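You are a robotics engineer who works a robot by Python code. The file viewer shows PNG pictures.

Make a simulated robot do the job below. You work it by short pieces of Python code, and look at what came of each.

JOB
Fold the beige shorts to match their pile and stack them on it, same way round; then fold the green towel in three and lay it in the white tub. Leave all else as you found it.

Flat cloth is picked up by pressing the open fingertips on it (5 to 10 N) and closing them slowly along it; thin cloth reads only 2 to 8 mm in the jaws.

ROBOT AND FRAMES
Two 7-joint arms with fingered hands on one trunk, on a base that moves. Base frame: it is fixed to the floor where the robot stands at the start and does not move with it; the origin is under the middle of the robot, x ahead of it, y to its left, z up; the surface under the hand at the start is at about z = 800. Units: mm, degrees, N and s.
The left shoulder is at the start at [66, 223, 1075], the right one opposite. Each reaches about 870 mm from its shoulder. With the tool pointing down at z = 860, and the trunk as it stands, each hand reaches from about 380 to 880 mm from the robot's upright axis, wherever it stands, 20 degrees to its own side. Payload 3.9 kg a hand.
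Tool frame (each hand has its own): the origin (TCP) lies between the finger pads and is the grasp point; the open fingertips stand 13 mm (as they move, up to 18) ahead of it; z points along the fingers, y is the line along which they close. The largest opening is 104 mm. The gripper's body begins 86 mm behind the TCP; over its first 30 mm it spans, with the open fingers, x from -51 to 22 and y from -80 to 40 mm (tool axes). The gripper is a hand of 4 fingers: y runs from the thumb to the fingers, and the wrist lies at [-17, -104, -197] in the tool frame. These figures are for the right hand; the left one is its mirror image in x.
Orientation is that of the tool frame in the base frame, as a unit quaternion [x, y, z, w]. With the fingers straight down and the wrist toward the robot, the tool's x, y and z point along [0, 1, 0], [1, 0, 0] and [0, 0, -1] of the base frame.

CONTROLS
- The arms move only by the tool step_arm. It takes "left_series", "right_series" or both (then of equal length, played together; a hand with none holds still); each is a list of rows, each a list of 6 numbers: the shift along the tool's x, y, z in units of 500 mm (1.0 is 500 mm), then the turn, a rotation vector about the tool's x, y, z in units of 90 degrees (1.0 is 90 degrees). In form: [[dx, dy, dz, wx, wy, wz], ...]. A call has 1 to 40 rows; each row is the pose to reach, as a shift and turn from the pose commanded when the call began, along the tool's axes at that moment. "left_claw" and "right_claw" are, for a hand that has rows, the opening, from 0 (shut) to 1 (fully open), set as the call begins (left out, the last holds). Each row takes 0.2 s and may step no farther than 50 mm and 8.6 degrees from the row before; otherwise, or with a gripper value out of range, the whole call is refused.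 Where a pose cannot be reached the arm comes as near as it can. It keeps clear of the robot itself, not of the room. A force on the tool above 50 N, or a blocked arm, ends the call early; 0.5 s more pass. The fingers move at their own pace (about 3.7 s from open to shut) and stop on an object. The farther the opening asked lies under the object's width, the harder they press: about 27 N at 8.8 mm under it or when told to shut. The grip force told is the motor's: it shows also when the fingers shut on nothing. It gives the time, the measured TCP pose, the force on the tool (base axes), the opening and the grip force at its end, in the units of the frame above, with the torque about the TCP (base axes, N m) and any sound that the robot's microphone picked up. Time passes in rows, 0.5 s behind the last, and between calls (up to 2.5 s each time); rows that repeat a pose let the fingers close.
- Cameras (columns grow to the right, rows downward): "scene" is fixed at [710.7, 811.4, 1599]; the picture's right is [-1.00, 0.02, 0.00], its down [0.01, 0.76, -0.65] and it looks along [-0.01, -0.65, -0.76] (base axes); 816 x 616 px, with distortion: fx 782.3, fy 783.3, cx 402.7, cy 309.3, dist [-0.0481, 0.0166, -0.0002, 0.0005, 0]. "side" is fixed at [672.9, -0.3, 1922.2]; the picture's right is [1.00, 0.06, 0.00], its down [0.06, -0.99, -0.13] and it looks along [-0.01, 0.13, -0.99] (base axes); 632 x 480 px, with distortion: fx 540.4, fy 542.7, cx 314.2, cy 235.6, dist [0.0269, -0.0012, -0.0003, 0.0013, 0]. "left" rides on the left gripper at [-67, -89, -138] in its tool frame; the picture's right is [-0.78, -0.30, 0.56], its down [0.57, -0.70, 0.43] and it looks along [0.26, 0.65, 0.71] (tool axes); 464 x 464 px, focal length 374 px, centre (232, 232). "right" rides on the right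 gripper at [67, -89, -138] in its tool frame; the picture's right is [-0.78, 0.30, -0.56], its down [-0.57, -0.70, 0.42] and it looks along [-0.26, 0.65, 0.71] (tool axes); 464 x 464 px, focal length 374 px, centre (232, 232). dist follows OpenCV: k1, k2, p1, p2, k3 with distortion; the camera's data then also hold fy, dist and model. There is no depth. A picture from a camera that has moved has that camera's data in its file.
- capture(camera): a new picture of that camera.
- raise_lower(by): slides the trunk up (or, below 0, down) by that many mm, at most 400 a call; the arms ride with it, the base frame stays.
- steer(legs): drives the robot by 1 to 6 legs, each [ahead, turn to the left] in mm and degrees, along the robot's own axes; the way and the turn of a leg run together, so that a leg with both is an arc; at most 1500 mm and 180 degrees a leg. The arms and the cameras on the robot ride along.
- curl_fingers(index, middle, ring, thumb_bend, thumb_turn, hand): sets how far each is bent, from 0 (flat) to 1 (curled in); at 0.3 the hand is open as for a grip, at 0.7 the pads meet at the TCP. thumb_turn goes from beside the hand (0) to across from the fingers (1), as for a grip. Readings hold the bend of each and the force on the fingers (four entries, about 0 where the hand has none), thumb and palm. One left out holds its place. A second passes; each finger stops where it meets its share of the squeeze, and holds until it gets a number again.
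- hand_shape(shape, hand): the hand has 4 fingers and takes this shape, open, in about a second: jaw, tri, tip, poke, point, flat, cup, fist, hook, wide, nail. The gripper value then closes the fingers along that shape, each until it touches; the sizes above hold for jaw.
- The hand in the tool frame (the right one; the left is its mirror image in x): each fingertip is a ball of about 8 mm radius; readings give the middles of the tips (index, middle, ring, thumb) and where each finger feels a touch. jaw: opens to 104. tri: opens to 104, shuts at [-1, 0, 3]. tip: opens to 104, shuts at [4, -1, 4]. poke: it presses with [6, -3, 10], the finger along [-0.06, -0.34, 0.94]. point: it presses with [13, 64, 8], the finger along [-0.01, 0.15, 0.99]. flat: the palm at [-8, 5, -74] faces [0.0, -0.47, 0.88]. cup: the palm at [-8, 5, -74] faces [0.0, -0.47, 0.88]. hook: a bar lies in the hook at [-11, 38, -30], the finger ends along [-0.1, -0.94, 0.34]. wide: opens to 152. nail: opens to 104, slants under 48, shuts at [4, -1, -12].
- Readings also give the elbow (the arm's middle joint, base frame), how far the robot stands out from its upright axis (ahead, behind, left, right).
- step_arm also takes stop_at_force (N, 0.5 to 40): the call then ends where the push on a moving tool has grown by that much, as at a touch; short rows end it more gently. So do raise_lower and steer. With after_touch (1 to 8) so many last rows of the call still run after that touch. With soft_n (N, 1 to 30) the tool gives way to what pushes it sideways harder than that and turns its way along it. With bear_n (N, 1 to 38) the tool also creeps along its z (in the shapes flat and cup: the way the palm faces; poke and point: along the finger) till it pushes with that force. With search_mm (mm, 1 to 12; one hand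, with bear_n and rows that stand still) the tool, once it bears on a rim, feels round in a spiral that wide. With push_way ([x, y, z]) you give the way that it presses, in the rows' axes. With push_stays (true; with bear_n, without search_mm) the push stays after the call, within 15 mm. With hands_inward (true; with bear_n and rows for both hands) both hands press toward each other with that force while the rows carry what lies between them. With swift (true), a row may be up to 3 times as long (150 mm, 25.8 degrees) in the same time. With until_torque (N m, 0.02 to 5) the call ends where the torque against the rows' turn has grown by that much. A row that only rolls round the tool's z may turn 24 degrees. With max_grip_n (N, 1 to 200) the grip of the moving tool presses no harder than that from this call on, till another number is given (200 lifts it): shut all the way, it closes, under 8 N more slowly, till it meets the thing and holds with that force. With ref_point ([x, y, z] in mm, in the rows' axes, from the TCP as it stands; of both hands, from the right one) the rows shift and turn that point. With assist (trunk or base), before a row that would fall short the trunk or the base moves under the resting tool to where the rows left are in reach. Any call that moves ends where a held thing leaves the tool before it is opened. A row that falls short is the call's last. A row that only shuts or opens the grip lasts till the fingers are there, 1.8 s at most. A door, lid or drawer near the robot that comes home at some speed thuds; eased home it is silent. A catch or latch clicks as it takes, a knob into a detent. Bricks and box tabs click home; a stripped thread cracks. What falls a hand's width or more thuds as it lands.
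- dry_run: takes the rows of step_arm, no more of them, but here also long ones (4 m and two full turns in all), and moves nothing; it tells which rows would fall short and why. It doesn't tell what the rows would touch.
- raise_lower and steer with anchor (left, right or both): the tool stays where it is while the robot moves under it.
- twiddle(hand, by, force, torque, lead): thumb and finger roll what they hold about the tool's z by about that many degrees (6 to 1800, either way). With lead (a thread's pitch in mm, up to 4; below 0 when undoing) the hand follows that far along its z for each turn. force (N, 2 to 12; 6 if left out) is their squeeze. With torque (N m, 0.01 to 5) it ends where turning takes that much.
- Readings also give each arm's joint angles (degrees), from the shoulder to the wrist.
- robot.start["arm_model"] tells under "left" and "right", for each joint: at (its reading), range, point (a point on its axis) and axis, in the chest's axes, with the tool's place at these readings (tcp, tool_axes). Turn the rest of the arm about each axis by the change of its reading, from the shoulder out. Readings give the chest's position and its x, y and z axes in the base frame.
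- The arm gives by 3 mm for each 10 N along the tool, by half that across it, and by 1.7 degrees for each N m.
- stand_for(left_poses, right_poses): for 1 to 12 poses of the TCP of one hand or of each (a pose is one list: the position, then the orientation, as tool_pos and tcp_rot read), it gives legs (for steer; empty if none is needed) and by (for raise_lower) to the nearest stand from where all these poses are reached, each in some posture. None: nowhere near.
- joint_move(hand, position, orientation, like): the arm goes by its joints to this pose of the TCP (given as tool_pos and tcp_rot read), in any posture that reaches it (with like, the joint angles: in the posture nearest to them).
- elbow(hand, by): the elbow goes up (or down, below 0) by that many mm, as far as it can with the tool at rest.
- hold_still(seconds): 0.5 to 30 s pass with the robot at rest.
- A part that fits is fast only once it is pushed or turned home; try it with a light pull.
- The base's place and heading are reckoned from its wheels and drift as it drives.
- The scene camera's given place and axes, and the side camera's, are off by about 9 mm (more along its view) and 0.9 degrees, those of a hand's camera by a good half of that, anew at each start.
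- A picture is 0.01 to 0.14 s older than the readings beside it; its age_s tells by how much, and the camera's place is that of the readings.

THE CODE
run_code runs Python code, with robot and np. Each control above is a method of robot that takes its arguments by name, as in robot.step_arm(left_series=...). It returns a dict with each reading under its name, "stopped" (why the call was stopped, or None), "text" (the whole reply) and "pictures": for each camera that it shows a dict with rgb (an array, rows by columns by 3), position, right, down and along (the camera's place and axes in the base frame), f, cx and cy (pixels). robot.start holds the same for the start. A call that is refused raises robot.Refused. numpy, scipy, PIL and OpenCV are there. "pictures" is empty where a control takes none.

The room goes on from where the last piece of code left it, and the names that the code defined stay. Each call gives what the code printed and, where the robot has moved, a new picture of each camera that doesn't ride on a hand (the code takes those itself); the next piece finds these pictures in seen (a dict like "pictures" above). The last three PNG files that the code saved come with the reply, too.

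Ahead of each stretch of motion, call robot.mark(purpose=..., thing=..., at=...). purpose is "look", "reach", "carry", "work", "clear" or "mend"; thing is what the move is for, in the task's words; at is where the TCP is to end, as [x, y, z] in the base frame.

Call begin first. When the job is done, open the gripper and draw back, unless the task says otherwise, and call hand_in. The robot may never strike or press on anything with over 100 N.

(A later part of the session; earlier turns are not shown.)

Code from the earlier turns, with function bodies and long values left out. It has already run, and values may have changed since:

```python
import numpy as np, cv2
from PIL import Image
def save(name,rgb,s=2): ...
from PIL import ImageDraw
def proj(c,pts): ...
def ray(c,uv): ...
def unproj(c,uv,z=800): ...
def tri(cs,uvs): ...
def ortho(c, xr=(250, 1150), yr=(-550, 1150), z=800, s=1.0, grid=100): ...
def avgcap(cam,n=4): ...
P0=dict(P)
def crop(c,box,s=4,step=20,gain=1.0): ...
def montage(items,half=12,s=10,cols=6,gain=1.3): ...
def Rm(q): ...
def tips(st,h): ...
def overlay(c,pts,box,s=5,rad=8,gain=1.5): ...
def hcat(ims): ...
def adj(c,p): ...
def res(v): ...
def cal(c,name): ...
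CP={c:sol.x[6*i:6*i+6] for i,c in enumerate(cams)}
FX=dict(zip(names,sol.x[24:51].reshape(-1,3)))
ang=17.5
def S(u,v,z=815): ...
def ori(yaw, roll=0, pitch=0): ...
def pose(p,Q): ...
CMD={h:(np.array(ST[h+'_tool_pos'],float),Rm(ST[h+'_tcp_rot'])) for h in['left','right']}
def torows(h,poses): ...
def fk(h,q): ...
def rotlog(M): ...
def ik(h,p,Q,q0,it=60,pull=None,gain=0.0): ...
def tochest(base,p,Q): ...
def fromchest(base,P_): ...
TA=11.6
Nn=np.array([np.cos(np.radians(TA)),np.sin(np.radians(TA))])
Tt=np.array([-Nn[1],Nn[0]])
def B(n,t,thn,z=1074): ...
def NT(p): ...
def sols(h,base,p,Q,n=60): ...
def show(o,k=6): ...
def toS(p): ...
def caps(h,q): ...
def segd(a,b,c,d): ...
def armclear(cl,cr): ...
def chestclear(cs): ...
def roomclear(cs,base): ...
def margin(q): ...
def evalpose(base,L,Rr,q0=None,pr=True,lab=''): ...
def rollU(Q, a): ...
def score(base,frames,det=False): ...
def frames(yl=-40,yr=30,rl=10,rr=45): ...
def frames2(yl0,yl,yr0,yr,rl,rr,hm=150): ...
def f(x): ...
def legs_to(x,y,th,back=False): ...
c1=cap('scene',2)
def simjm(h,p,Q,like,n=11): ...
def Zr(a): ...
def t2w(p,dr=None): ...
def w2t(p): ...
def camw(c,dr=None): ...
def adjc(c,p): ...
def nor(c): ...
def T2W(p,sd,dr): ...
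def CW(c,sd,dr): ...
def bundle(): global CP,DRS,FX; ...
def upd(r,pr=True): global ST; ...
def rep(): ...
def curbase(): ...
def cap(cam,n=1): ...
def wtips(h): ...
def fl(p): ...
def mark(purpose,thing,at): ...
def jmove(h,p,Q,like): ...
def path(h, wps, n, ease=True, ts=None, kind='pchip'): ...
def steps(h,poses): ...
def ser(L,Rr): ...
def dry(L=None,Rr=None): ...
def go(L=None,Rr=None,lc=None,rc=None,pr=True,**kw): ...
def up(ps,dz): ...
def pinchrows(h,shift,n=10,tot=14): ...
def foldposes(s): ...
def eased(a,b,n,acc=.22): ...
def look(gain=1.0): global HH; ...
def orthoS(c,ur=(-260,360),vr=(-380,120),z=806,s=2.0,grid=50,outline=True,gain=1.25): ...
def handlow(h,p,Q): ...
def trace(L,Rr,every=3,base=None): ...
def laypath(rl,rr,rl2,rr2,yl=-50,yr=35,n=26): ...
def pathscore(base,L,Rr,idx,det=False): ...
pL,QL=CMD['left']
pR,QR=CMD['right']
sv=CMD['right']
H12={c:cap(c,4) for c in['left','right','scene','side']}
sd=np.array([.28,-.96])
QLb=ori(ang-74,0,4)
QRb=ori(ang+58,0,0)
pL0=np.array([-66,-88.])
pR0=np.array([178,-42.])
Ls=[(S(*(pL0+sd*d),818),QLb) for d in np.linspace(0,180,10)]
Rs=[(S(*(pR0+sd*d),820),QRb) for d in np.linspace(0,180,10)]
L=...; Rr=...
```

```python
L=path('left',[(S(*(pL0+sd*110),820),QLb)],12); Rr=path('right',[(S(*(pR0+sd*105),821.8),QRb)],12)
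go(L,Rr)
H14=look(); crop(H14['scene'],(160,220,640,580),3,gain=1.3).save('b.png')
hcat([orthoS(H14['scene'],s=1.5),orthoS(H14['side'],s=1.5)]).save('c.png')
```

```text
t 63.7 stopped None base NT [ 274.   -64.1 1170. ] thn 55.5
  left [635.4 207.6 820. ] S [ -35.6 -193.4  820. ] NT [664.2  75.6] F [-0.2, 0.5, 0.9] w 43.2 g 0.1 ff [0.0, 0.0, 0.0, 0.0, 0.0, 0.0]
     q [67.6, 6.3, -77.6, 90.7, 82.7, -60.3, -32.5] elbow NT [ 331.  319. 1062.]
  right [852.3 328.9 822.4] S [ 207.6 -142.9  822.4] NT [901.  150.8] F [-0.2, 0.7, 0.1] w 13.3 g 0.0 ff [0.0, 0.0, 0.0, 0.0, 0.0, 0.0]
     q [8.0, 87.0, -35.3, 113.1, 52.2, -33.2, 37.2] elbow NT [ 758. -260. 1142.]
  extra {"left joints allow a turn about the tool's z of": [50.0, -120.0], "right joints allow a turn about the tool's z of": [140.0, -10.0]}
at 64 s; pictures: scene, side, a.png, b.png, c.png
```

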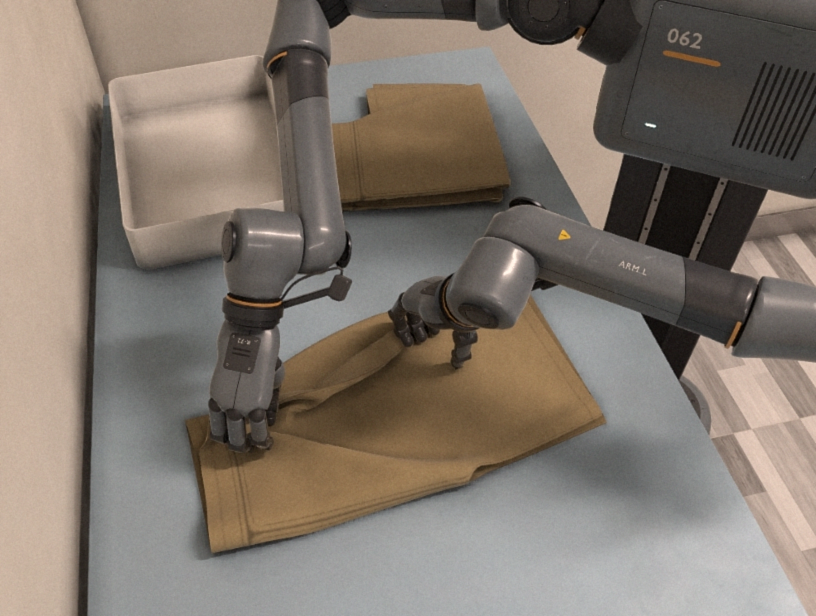

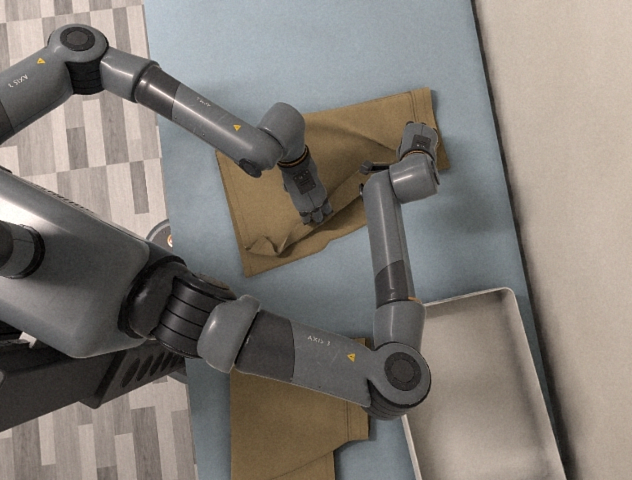

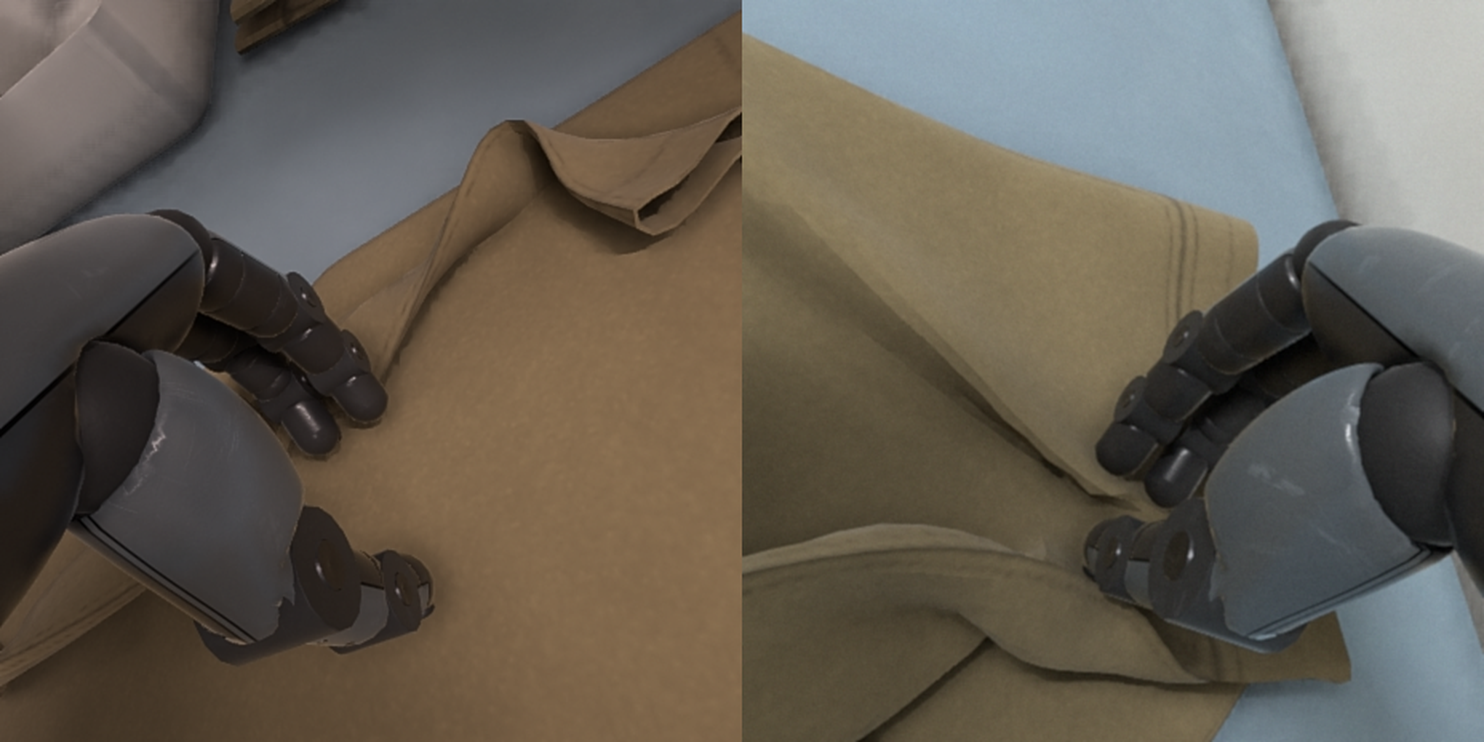

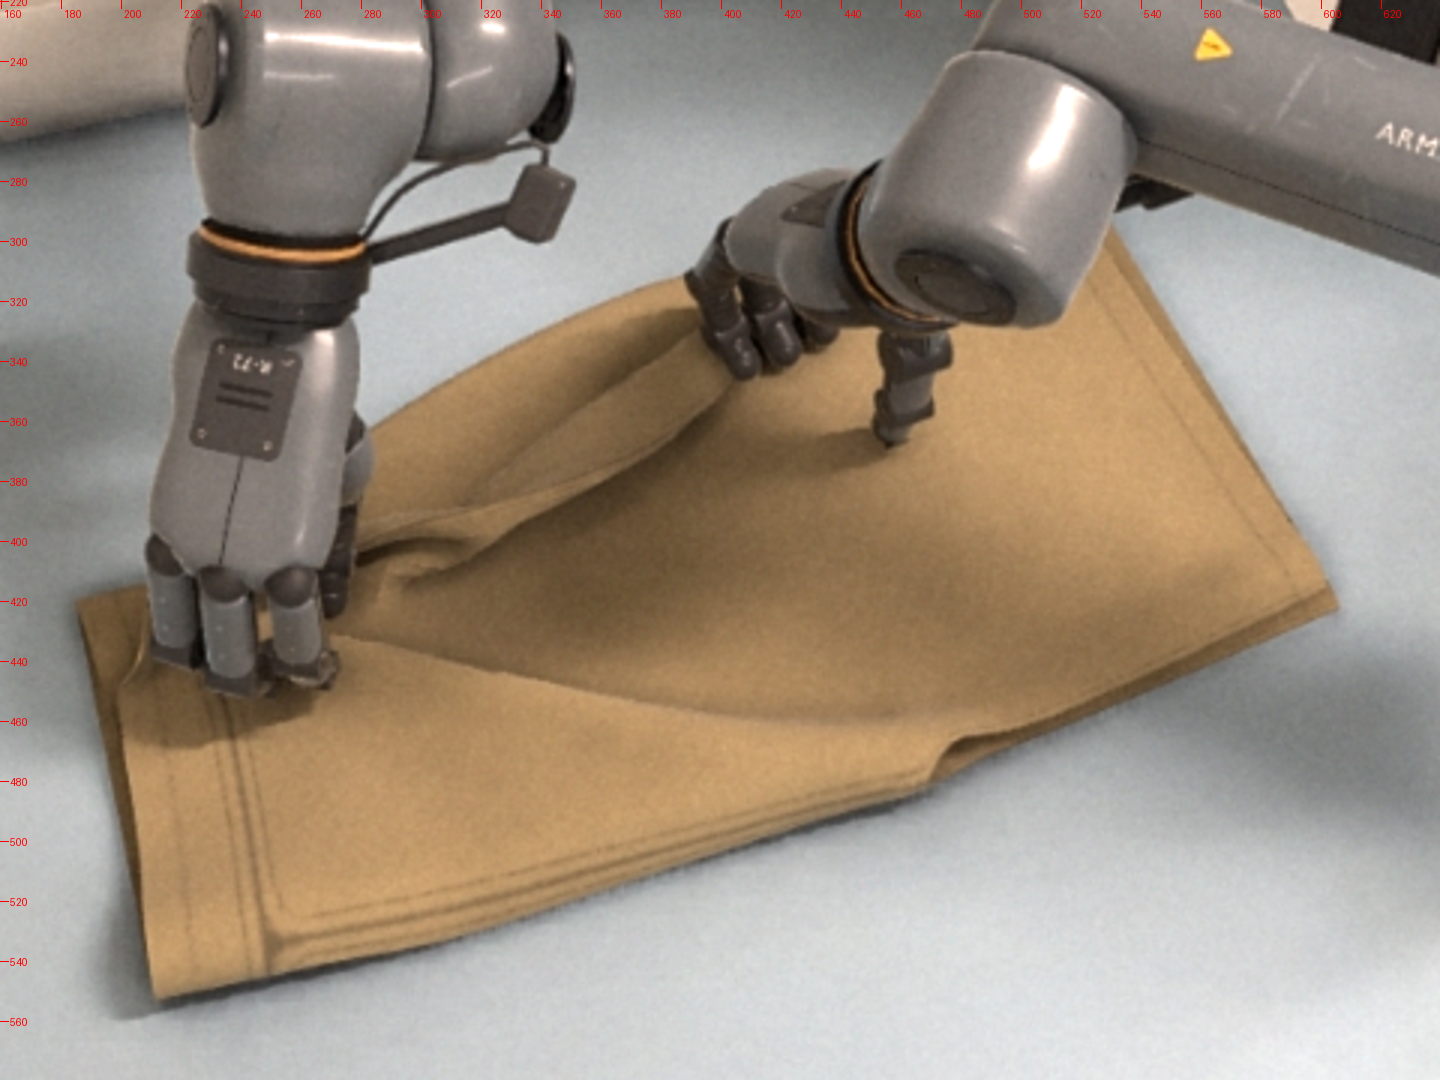

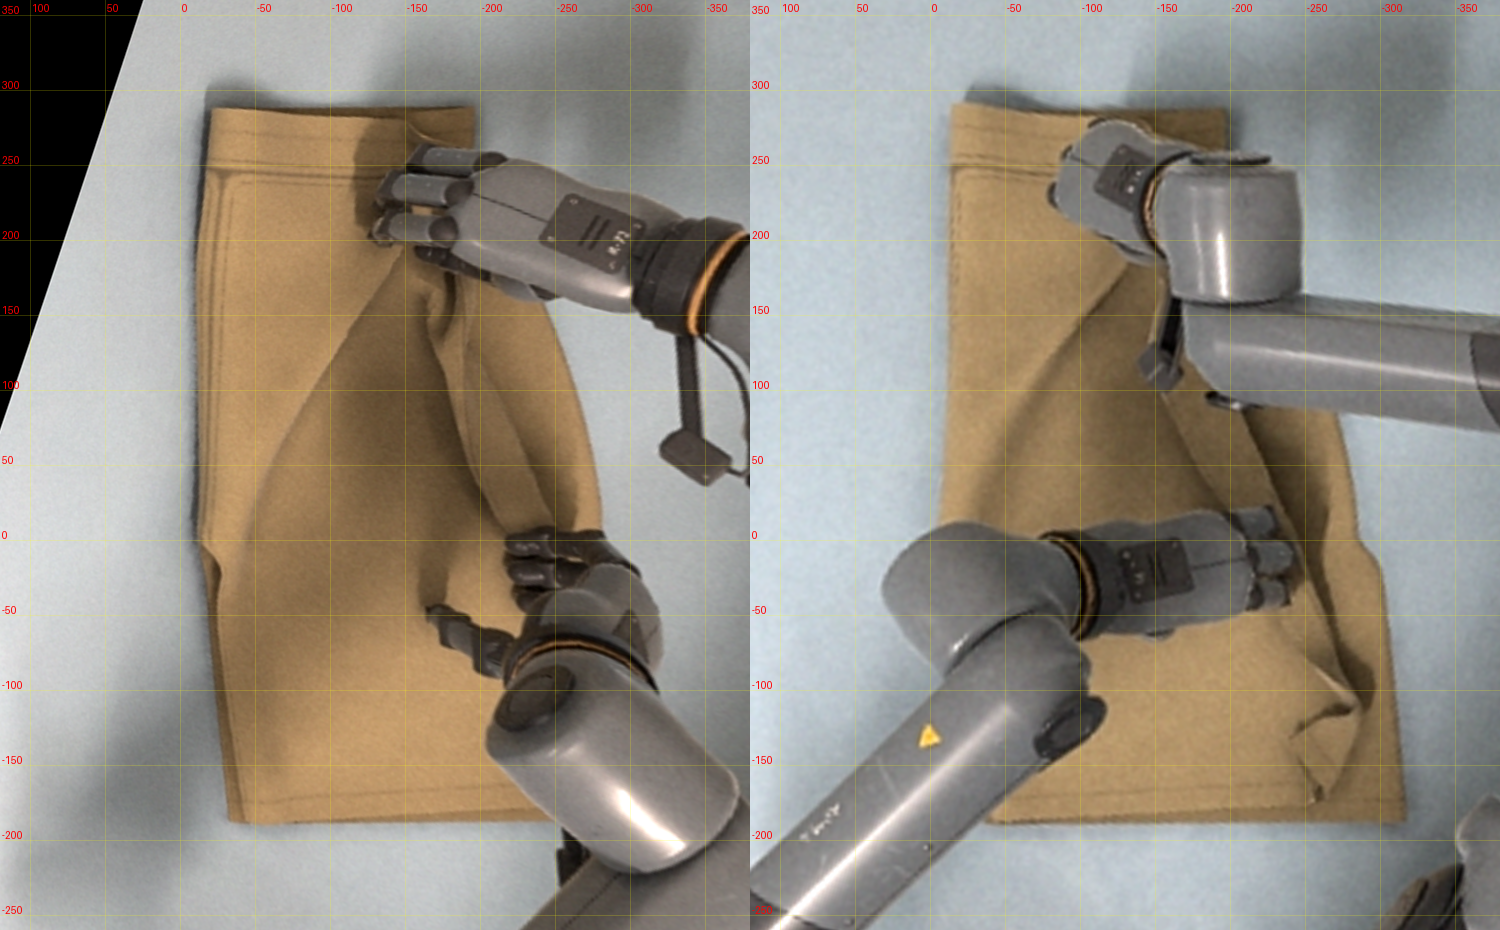

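```python
L=path('left',[(S(*(pL0+sd*150),820.8),QLb),(S(*(pL0+sd*188),821.5),QLb),(S(*(pL0+sd*198+[-6,0]),862),QLb)],15,ts=[.33,.66,1])
Rr=path('right',[(S(*(pR0+sd*120),826.5),QRb),(S(*(pR0+sd*182),826.5),QRb),(S(*(pR0+sd*196),870),ori(ang+50))],15,ts=[.2,.66,1])
if dry(L,Rr):
    go(L,Rr)
    H15=look(); crop(H15['scene'],(160,220,640,580),3,gain=1.3).save('b.png')
    hcat([orthoS(H15['scene'],s=1.5),orthoS(H15['side'],s=1.5)]).save('c.png')
```

```text
every row is in reach
t 67.3 stopped None base NT [ 274.1  -64.4 1168.9] thn 55.5
  left [678.6 132.4 862.3] S [ -17.1 -278.1  862.3] NT [691.4  -6.8] F [0.4, 0.6, 0.3] w 43.2 g 0.2 ff [0.0, 0.0, 0.0, 0.1, 0.0, 0.0]
     q [88.4, -2.6, -84.7, 86.2, 96.1, -48.1, -23.7] elbow NT [ 393.  282. 1146.]
  right [902.2 253.1 869.8] S [ 232.5 -230.2  869.8] NT [934.7  66.5] F [0.3, 0.1, -0.6] w 13.1 g 0.0 ff [0.1, 0.0, 0.0, 0.1, 0.0, 0.0]
     q [-8.9, 115.9, -31.6, 117.3, 48.6, -11.5, 61.8] elbow NT [ 733. -264. 1277.]
  extra {"left joints allow a turn about the tool's z of": [20.0, -90.0], "right joints allow a turn about the tool's z of": [140.0, 0.0]}
at 67 s; pictures: scene, side, a.png, b.png, c.png
```

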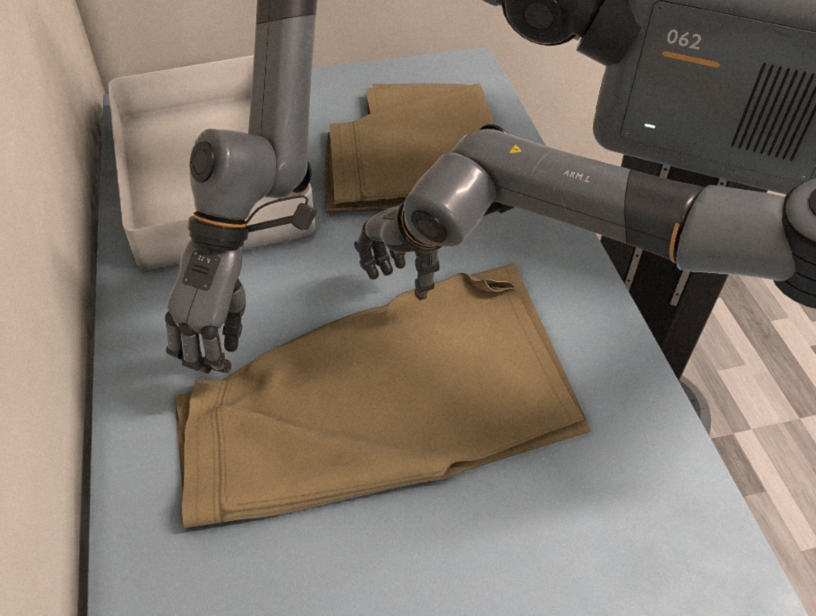

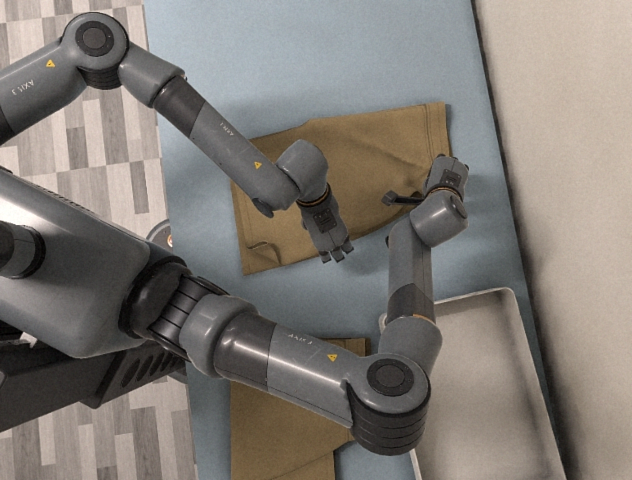

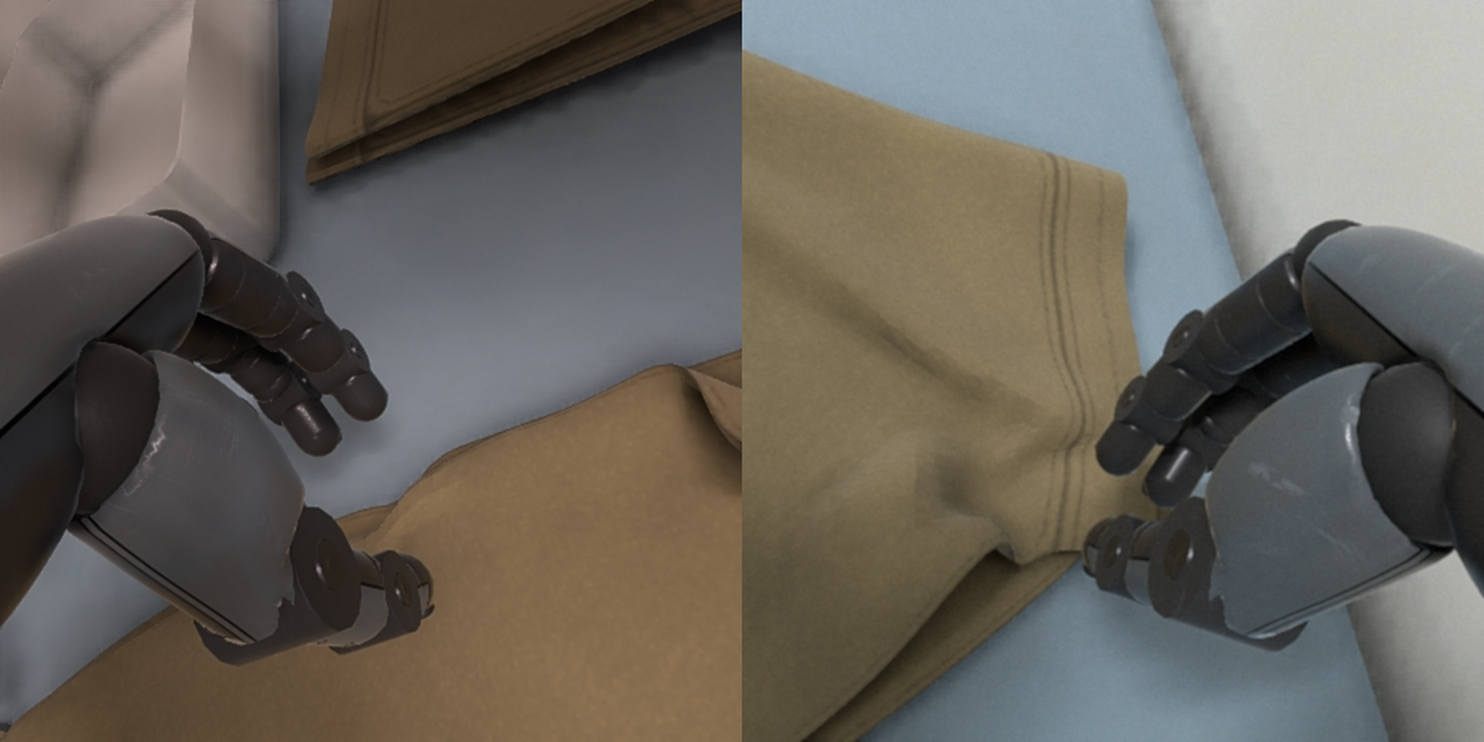

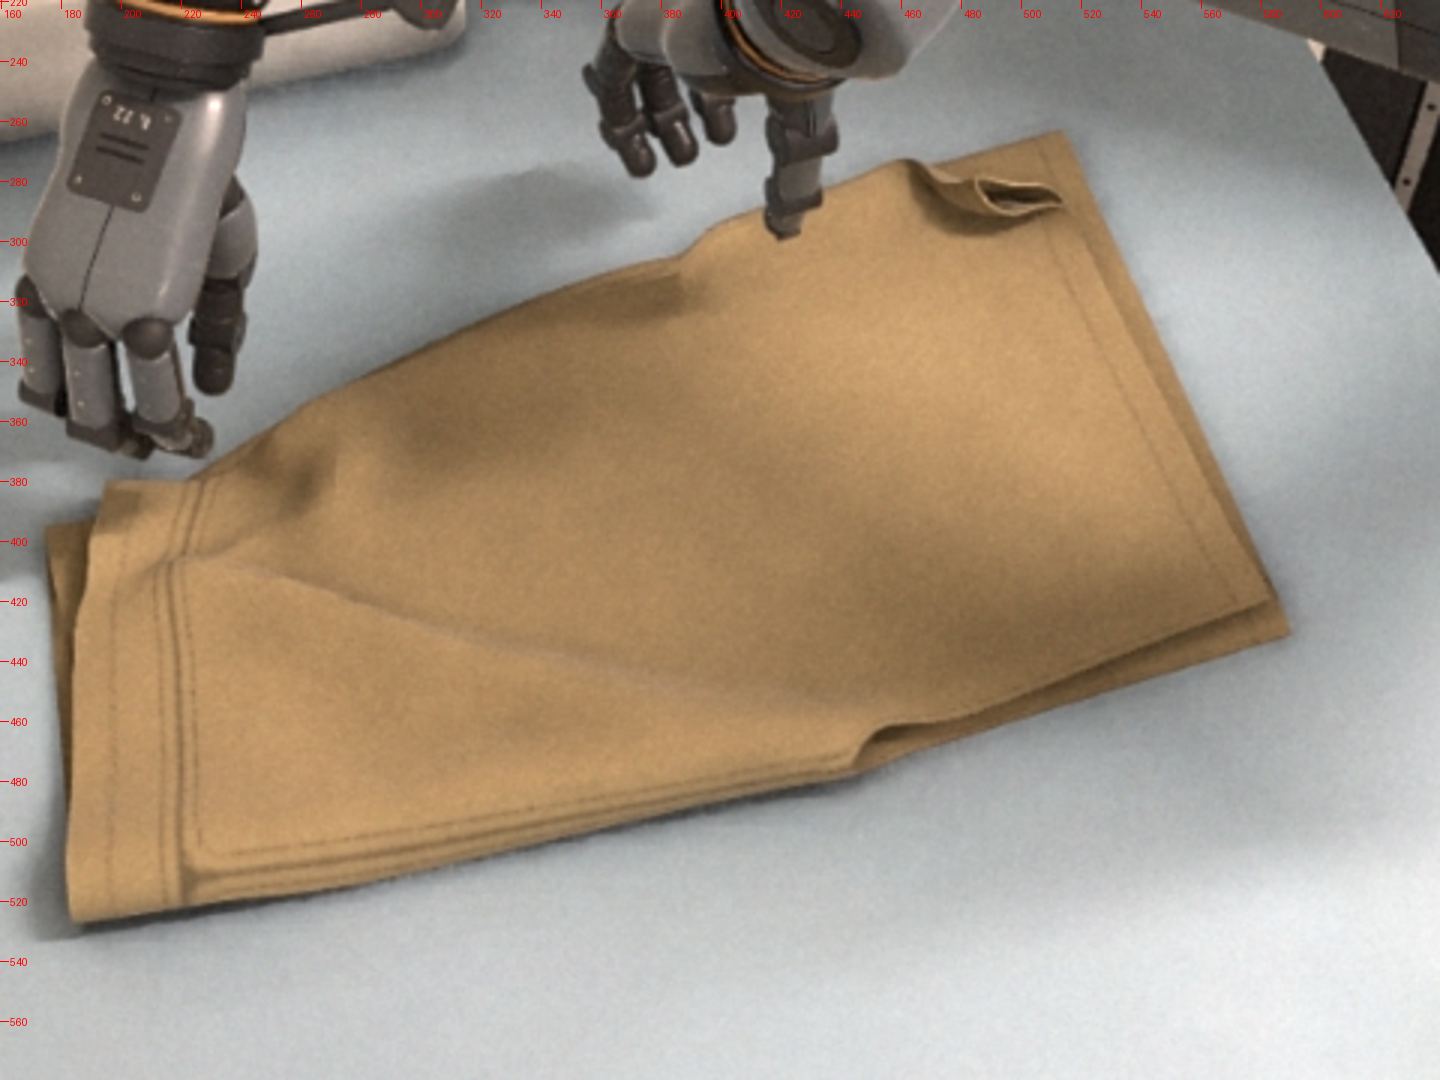

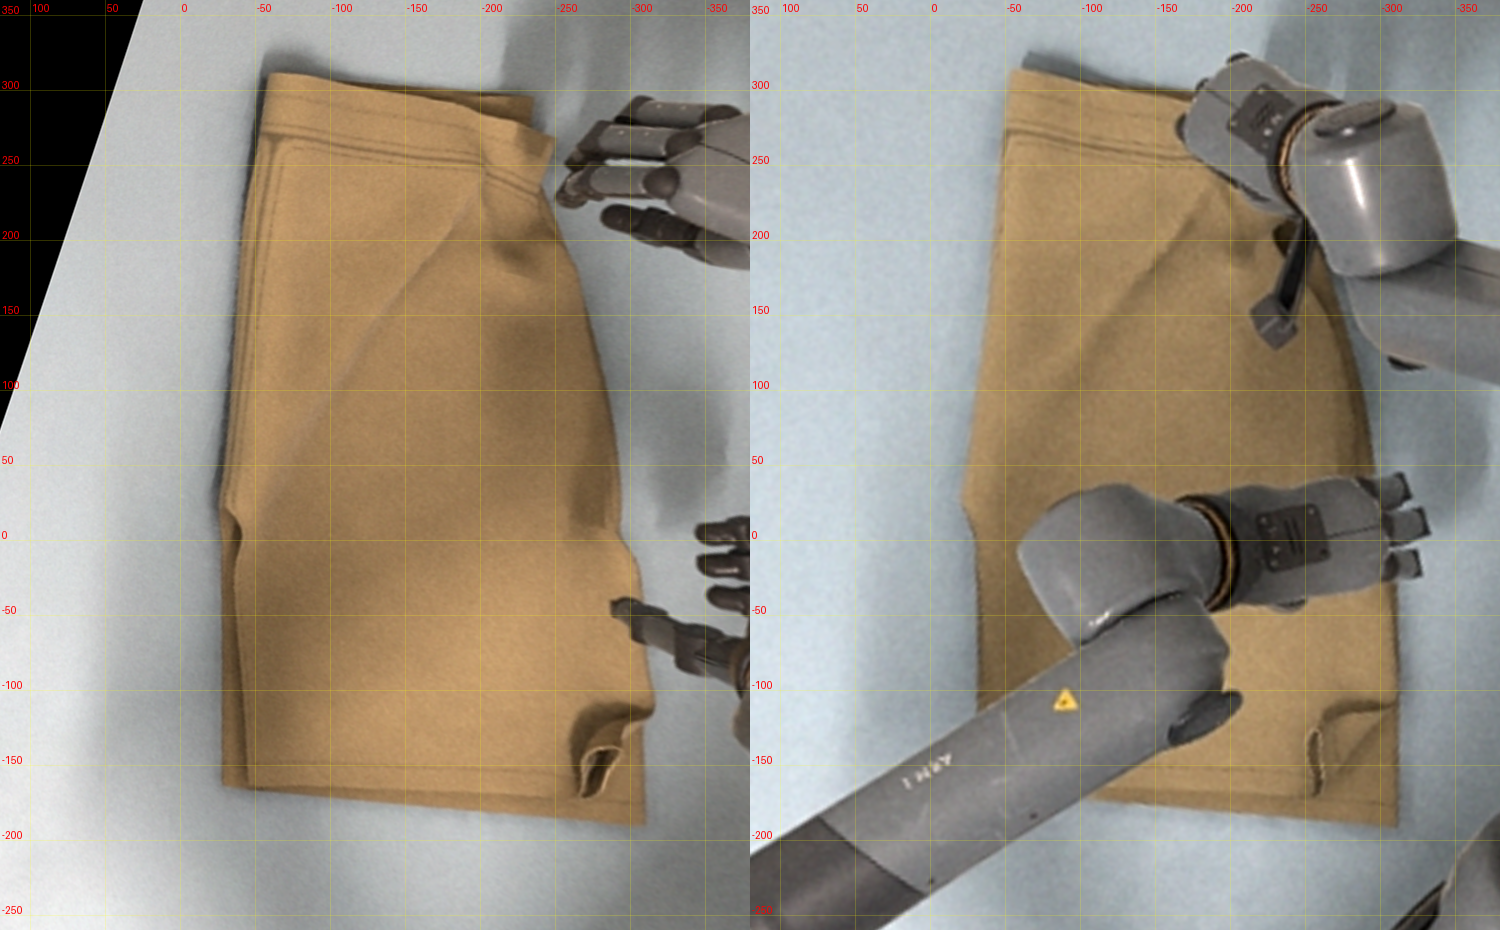

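```python
QLc=ori(ang-84,0,6)
L=path('left',[(S(-75,-225,868),ori(ang-80,0,5)),(S(-116,-200,848),QLc),(S(-122,-204,823.5),QLc)],11,ts=[.45,.72,1])
sv=CMD['left']; CMD['left']=L[-1]
L+=path('left',[(S(-150,-250,823.5),QLc),(S(-178,-294,823.5),QLc),(S(-182,-300,872),ori(ang-78,0,4))],15,ts=[.36,.68,1]); CMD['left']=sv
trace(L,None,4)
if dry(L,None):
    mark('mend','beige shorts',S(-178,-294,823.5))
    go(L,None)
    H16=look(); crop(H16['scene'],(160,220,640,580),3,gain=1.3).save('b.png')
    hcat([orthoS(H16['scene'],s=1.5),orthoS(H16['side'],s=1.5)]).save('c.png')
```

```text
0  | l e0 m21 [ 86  -2 -83  87  94 -50 -24] ch53 tb165 wl385 low46 ez1136 aa78
4  | l e0 m33 [ 76  10 -79 102  88 -60 -27] ch69 tb171 wl433 low51 ez1104 aa129
8  | l e0 m34 [ 67  16 -81 110  82 -63 -31] ch76 tb136 wl475 low16 ez1067 aa173
12  | l e0 m33 [ 63  15 -80 111  78 -65 -31] ch72 tb127 wl479 low7 ez1047 aa168
16  | l e0 m29 [ 61  12 -83 115  71 -66 -23] ch51 tb127 wl500 low7 ez1031 aa134
20  | l e0 m26 [ 59   8 -86 118  64 -66 -15] ch2 tb128 wl523 low8 ez1018 aa106
24  | l e0 m20 [ 59   9 -82 124  63 -69  -7] ch-4 tb171 wl535 low52 ez1023 aa88
25  | l e0 m20 [ 59   9 -82 124  63 -69  -6] ch-4 tb174 wl536 low55 ez1024 aa87
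every row is in reach
t 72.8 stopped None base NT [ 274.   -64.2 1170.3] thn 55.5
  left [528.1  62.1 871.9] S [-181.8 -299.8  871.9] NT [529.8 -45.3] F [0.3, 0.2, 0.4] w 43.2 g 0.0 ff [0.1, 0.1, 0.1, 0.0, 0.0, 0.0]
     q [85.2, 12.6, -91.5, 124.5, 72.9, -45.3, 3.1] elbow NT [ 343.  344. 1149.]
  right [902.5 253.  869.5] S [ 232.8 -230.4  869.5] NT [935.   66.3] F [0.6, 0.1, -0.4] w 13.1 g 0.0 ff [0.1, 0.1, 0.0, 0.0, 0.0, 0.0]
     q [-9.1, 115.3, -31.4, 117.1, 48.7, -11.7, 61.3] elbow NT [ 734. -264. 1276.]
  extra {"left joints allow a turn about the tool's z of": [80.0, 0.0]}
at 73 s; pictures: scene, side, a.png, b.png, c.png
```

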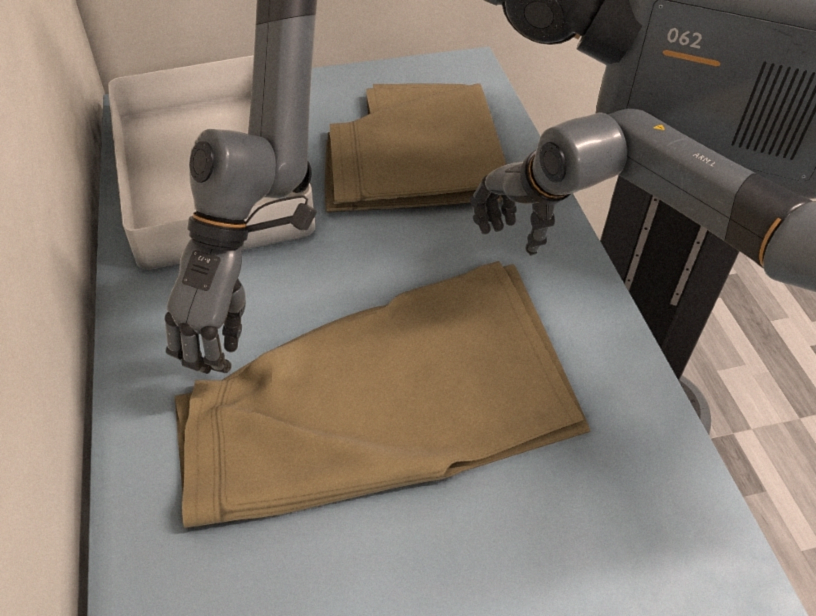

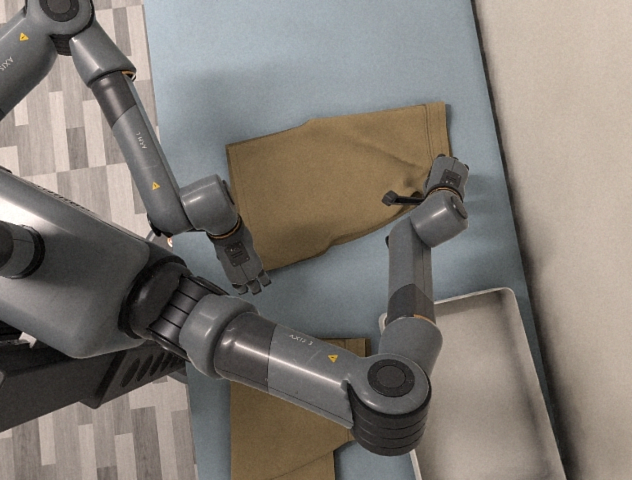

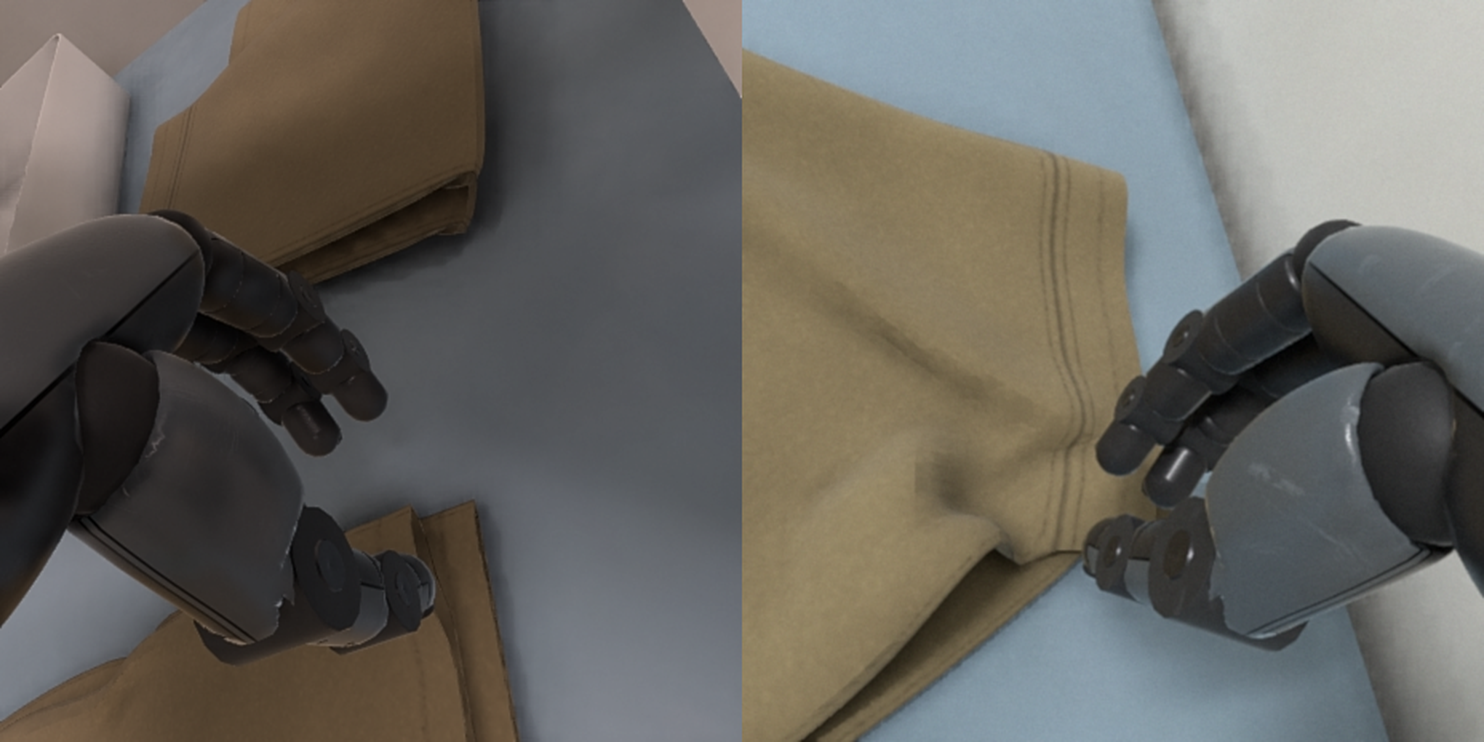

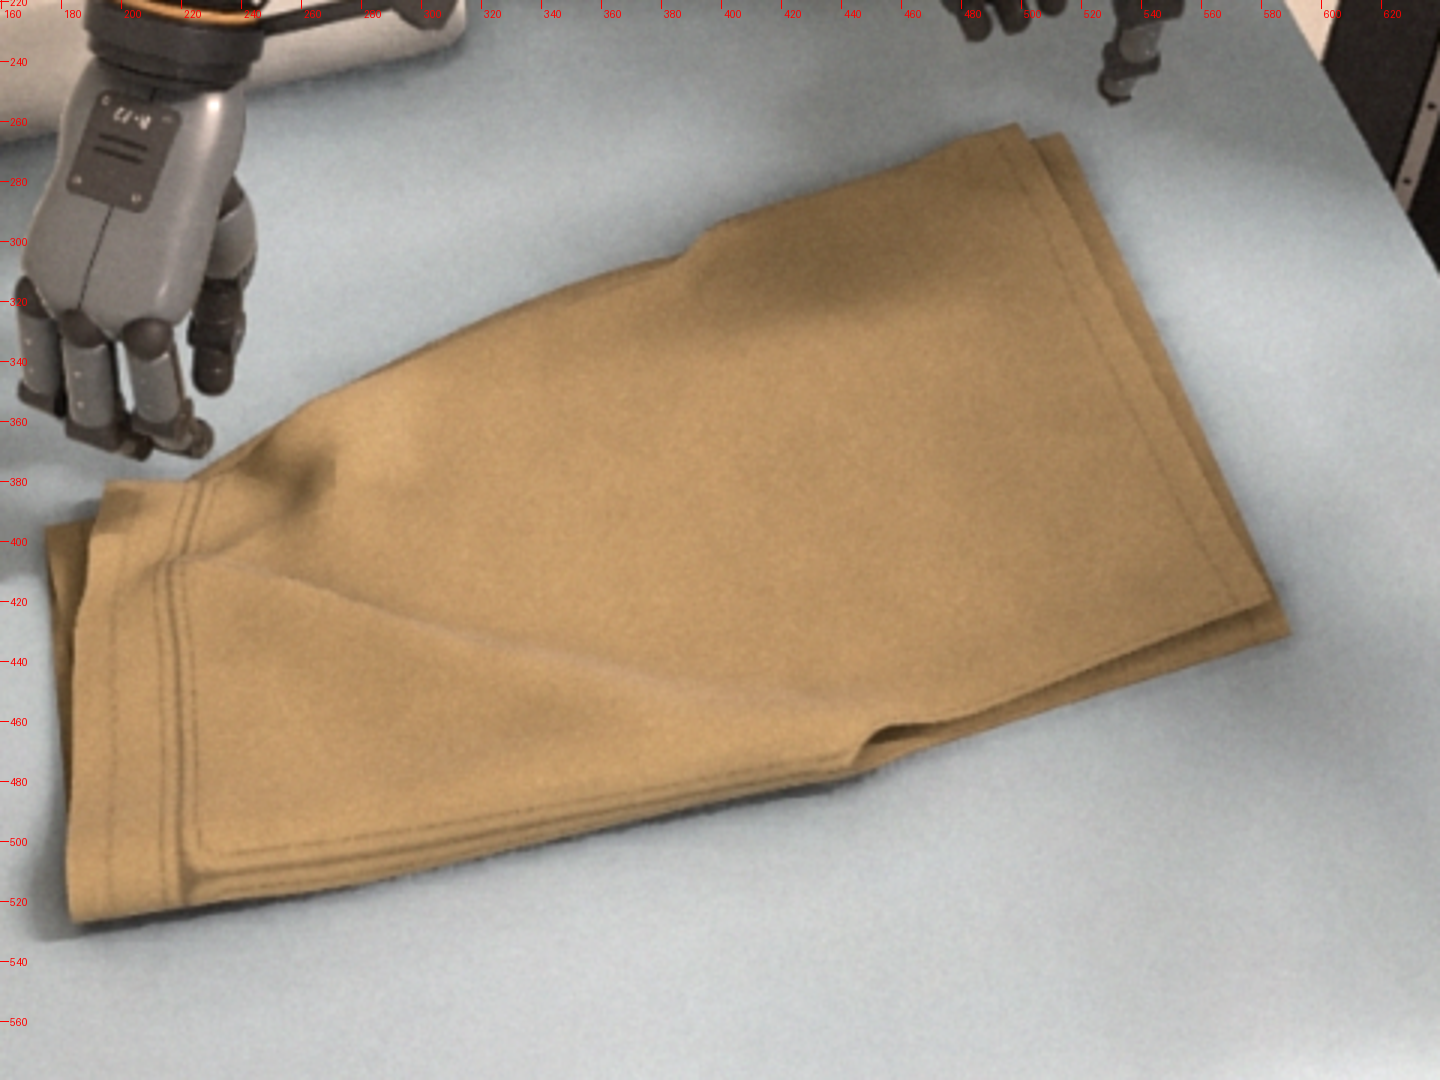

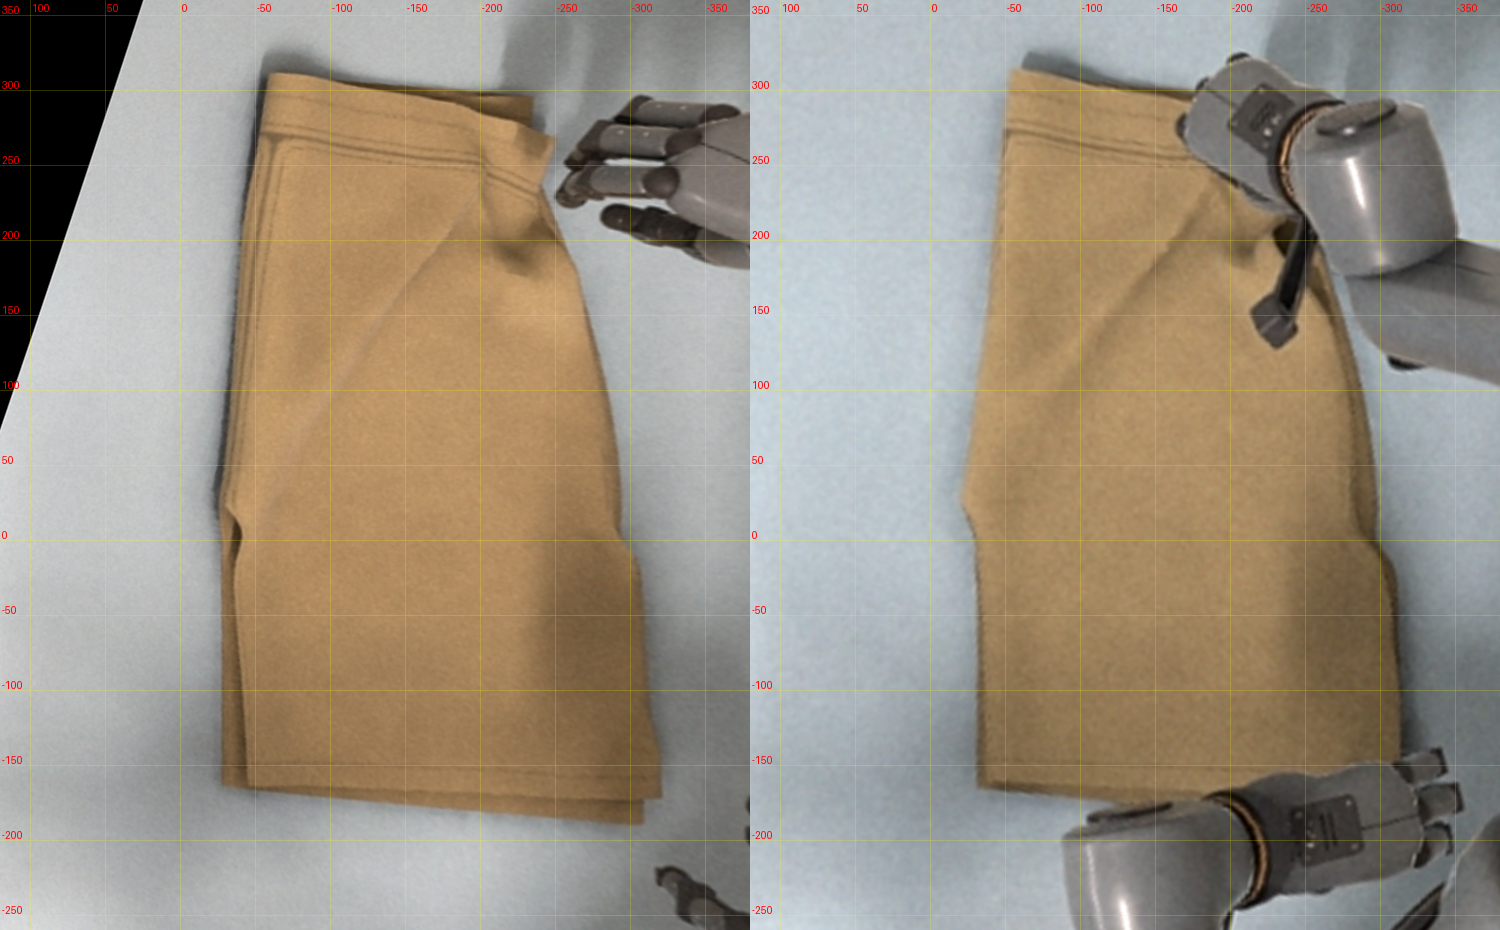

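```python
def N_(n,t,z=815): return np.r_[n*Nn+t*Tt,z]
def orthoF(c,O,a,ur,vr,z=806,s=1.5,grid=50,gain=1.25):
    Ua=np.array([np.cos(np.radians(a)),np.sin(np.radians(a))]); Va=np.array([-Ua[1],Ua[0]])
    W=int((vr[1]-vr[0])*s);H=int((ur[1]-ur[0])*s)
    Vv,Uu=np.meshgrid(vr[1]-np.arange(W)/s,ur[1]-np.arange(H)/s)
    XY=np.asarray(O)[:2]+Uu[...,None]*Ua+Vv[...,None]*Va
    uv=proj(c,np.concatenate([XY,np.full(Uu.shape+(1,),z)],-1)); uv=np.nan_to_num(uv,nan=-1e4).astype(np.float32)
    im=Image.fromarray(cv2.remap(np.clip(np.asarray(c['rgb'],float)*gain,0,255).astype(np.uint8),uv[...,0],uv[...,1],cv2.INTER_CUBIC)); d=ImageDraw.Draw(im,'RGBA')
    for x in range(int(np.ceil(ur[0]/grid)*grid),int(ur[1])+1,grid):
        v=(ur[1]-x)*s; d.line([(0,v),(W,v)],fill=(255,255,0,50)); d.text((2,v-11),str(x),fill=(255,0,0,255))
    for y in range(int(np.ceil(vr[0]/grid)*grid),int(vr[1])+1,grid):
        u=(vr[1]-y)*s; d.line([(u,0),(u,H)],fill=(255,255,0,50)); d.text((u+2,2),str(y),fill=(255,0,0,255))
    return im
def orthoN(c,ur,vr,**k): return orthoF(c,(0,0),TA,ur,vr,**k)
Sc=adjc(P0['scene'],CP['scene']); Sd=adjc(P0['side'],CP['side'])
Sc1=adjc(H12['scene']['raw'],CP['scene']); Sc1['rgb']=c1['rgb']
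X,e=tri([Sc,Sd],[(508.5,184),(232,345)]); print('fold-left',X,e); PO=X.copy(); PA=4.2
PO[:2]=FX['P1'][:2]-264*np.array([np.cos(np.radians(PA)),np.sin(np.radians(PA))]); print(PO)
hcat([orthoF(Sc1,PO,PA,(-80,380),(-380,80),z=822,s=1.6),orthoF(Sd,PO,PA,(-80,380),(-380,80),z=822,s=1.6)]).save('a.png')
hcat([orthoN(H16['scene'],(470,1050),(-120,330),s=1.6,z=808),orthoN(H16['side'],(470,1050),(-120,330),s=1.6,z=808)]).save('b.png')
print('wall foot',NT(unproj(Sc,[(620,262),(780,236)],0)),'table end',NT(unproj(Sc,[(489,47),(280,72)],800)))
```

```text
fold-left [515.5 -92.2 829.4] [1.3019705181884222, 1.3019705181883863]
[515.7 -82.2 829.4]
wall foot [[-113.3 -715.7    0. ]
 [-627.7 -712.8   -0. ]] table end [[ 385.4 -615.9  800. ]
 [ 784.3 -615.5  800. ]]
at 73 s; pictures: a.png, b.png
```

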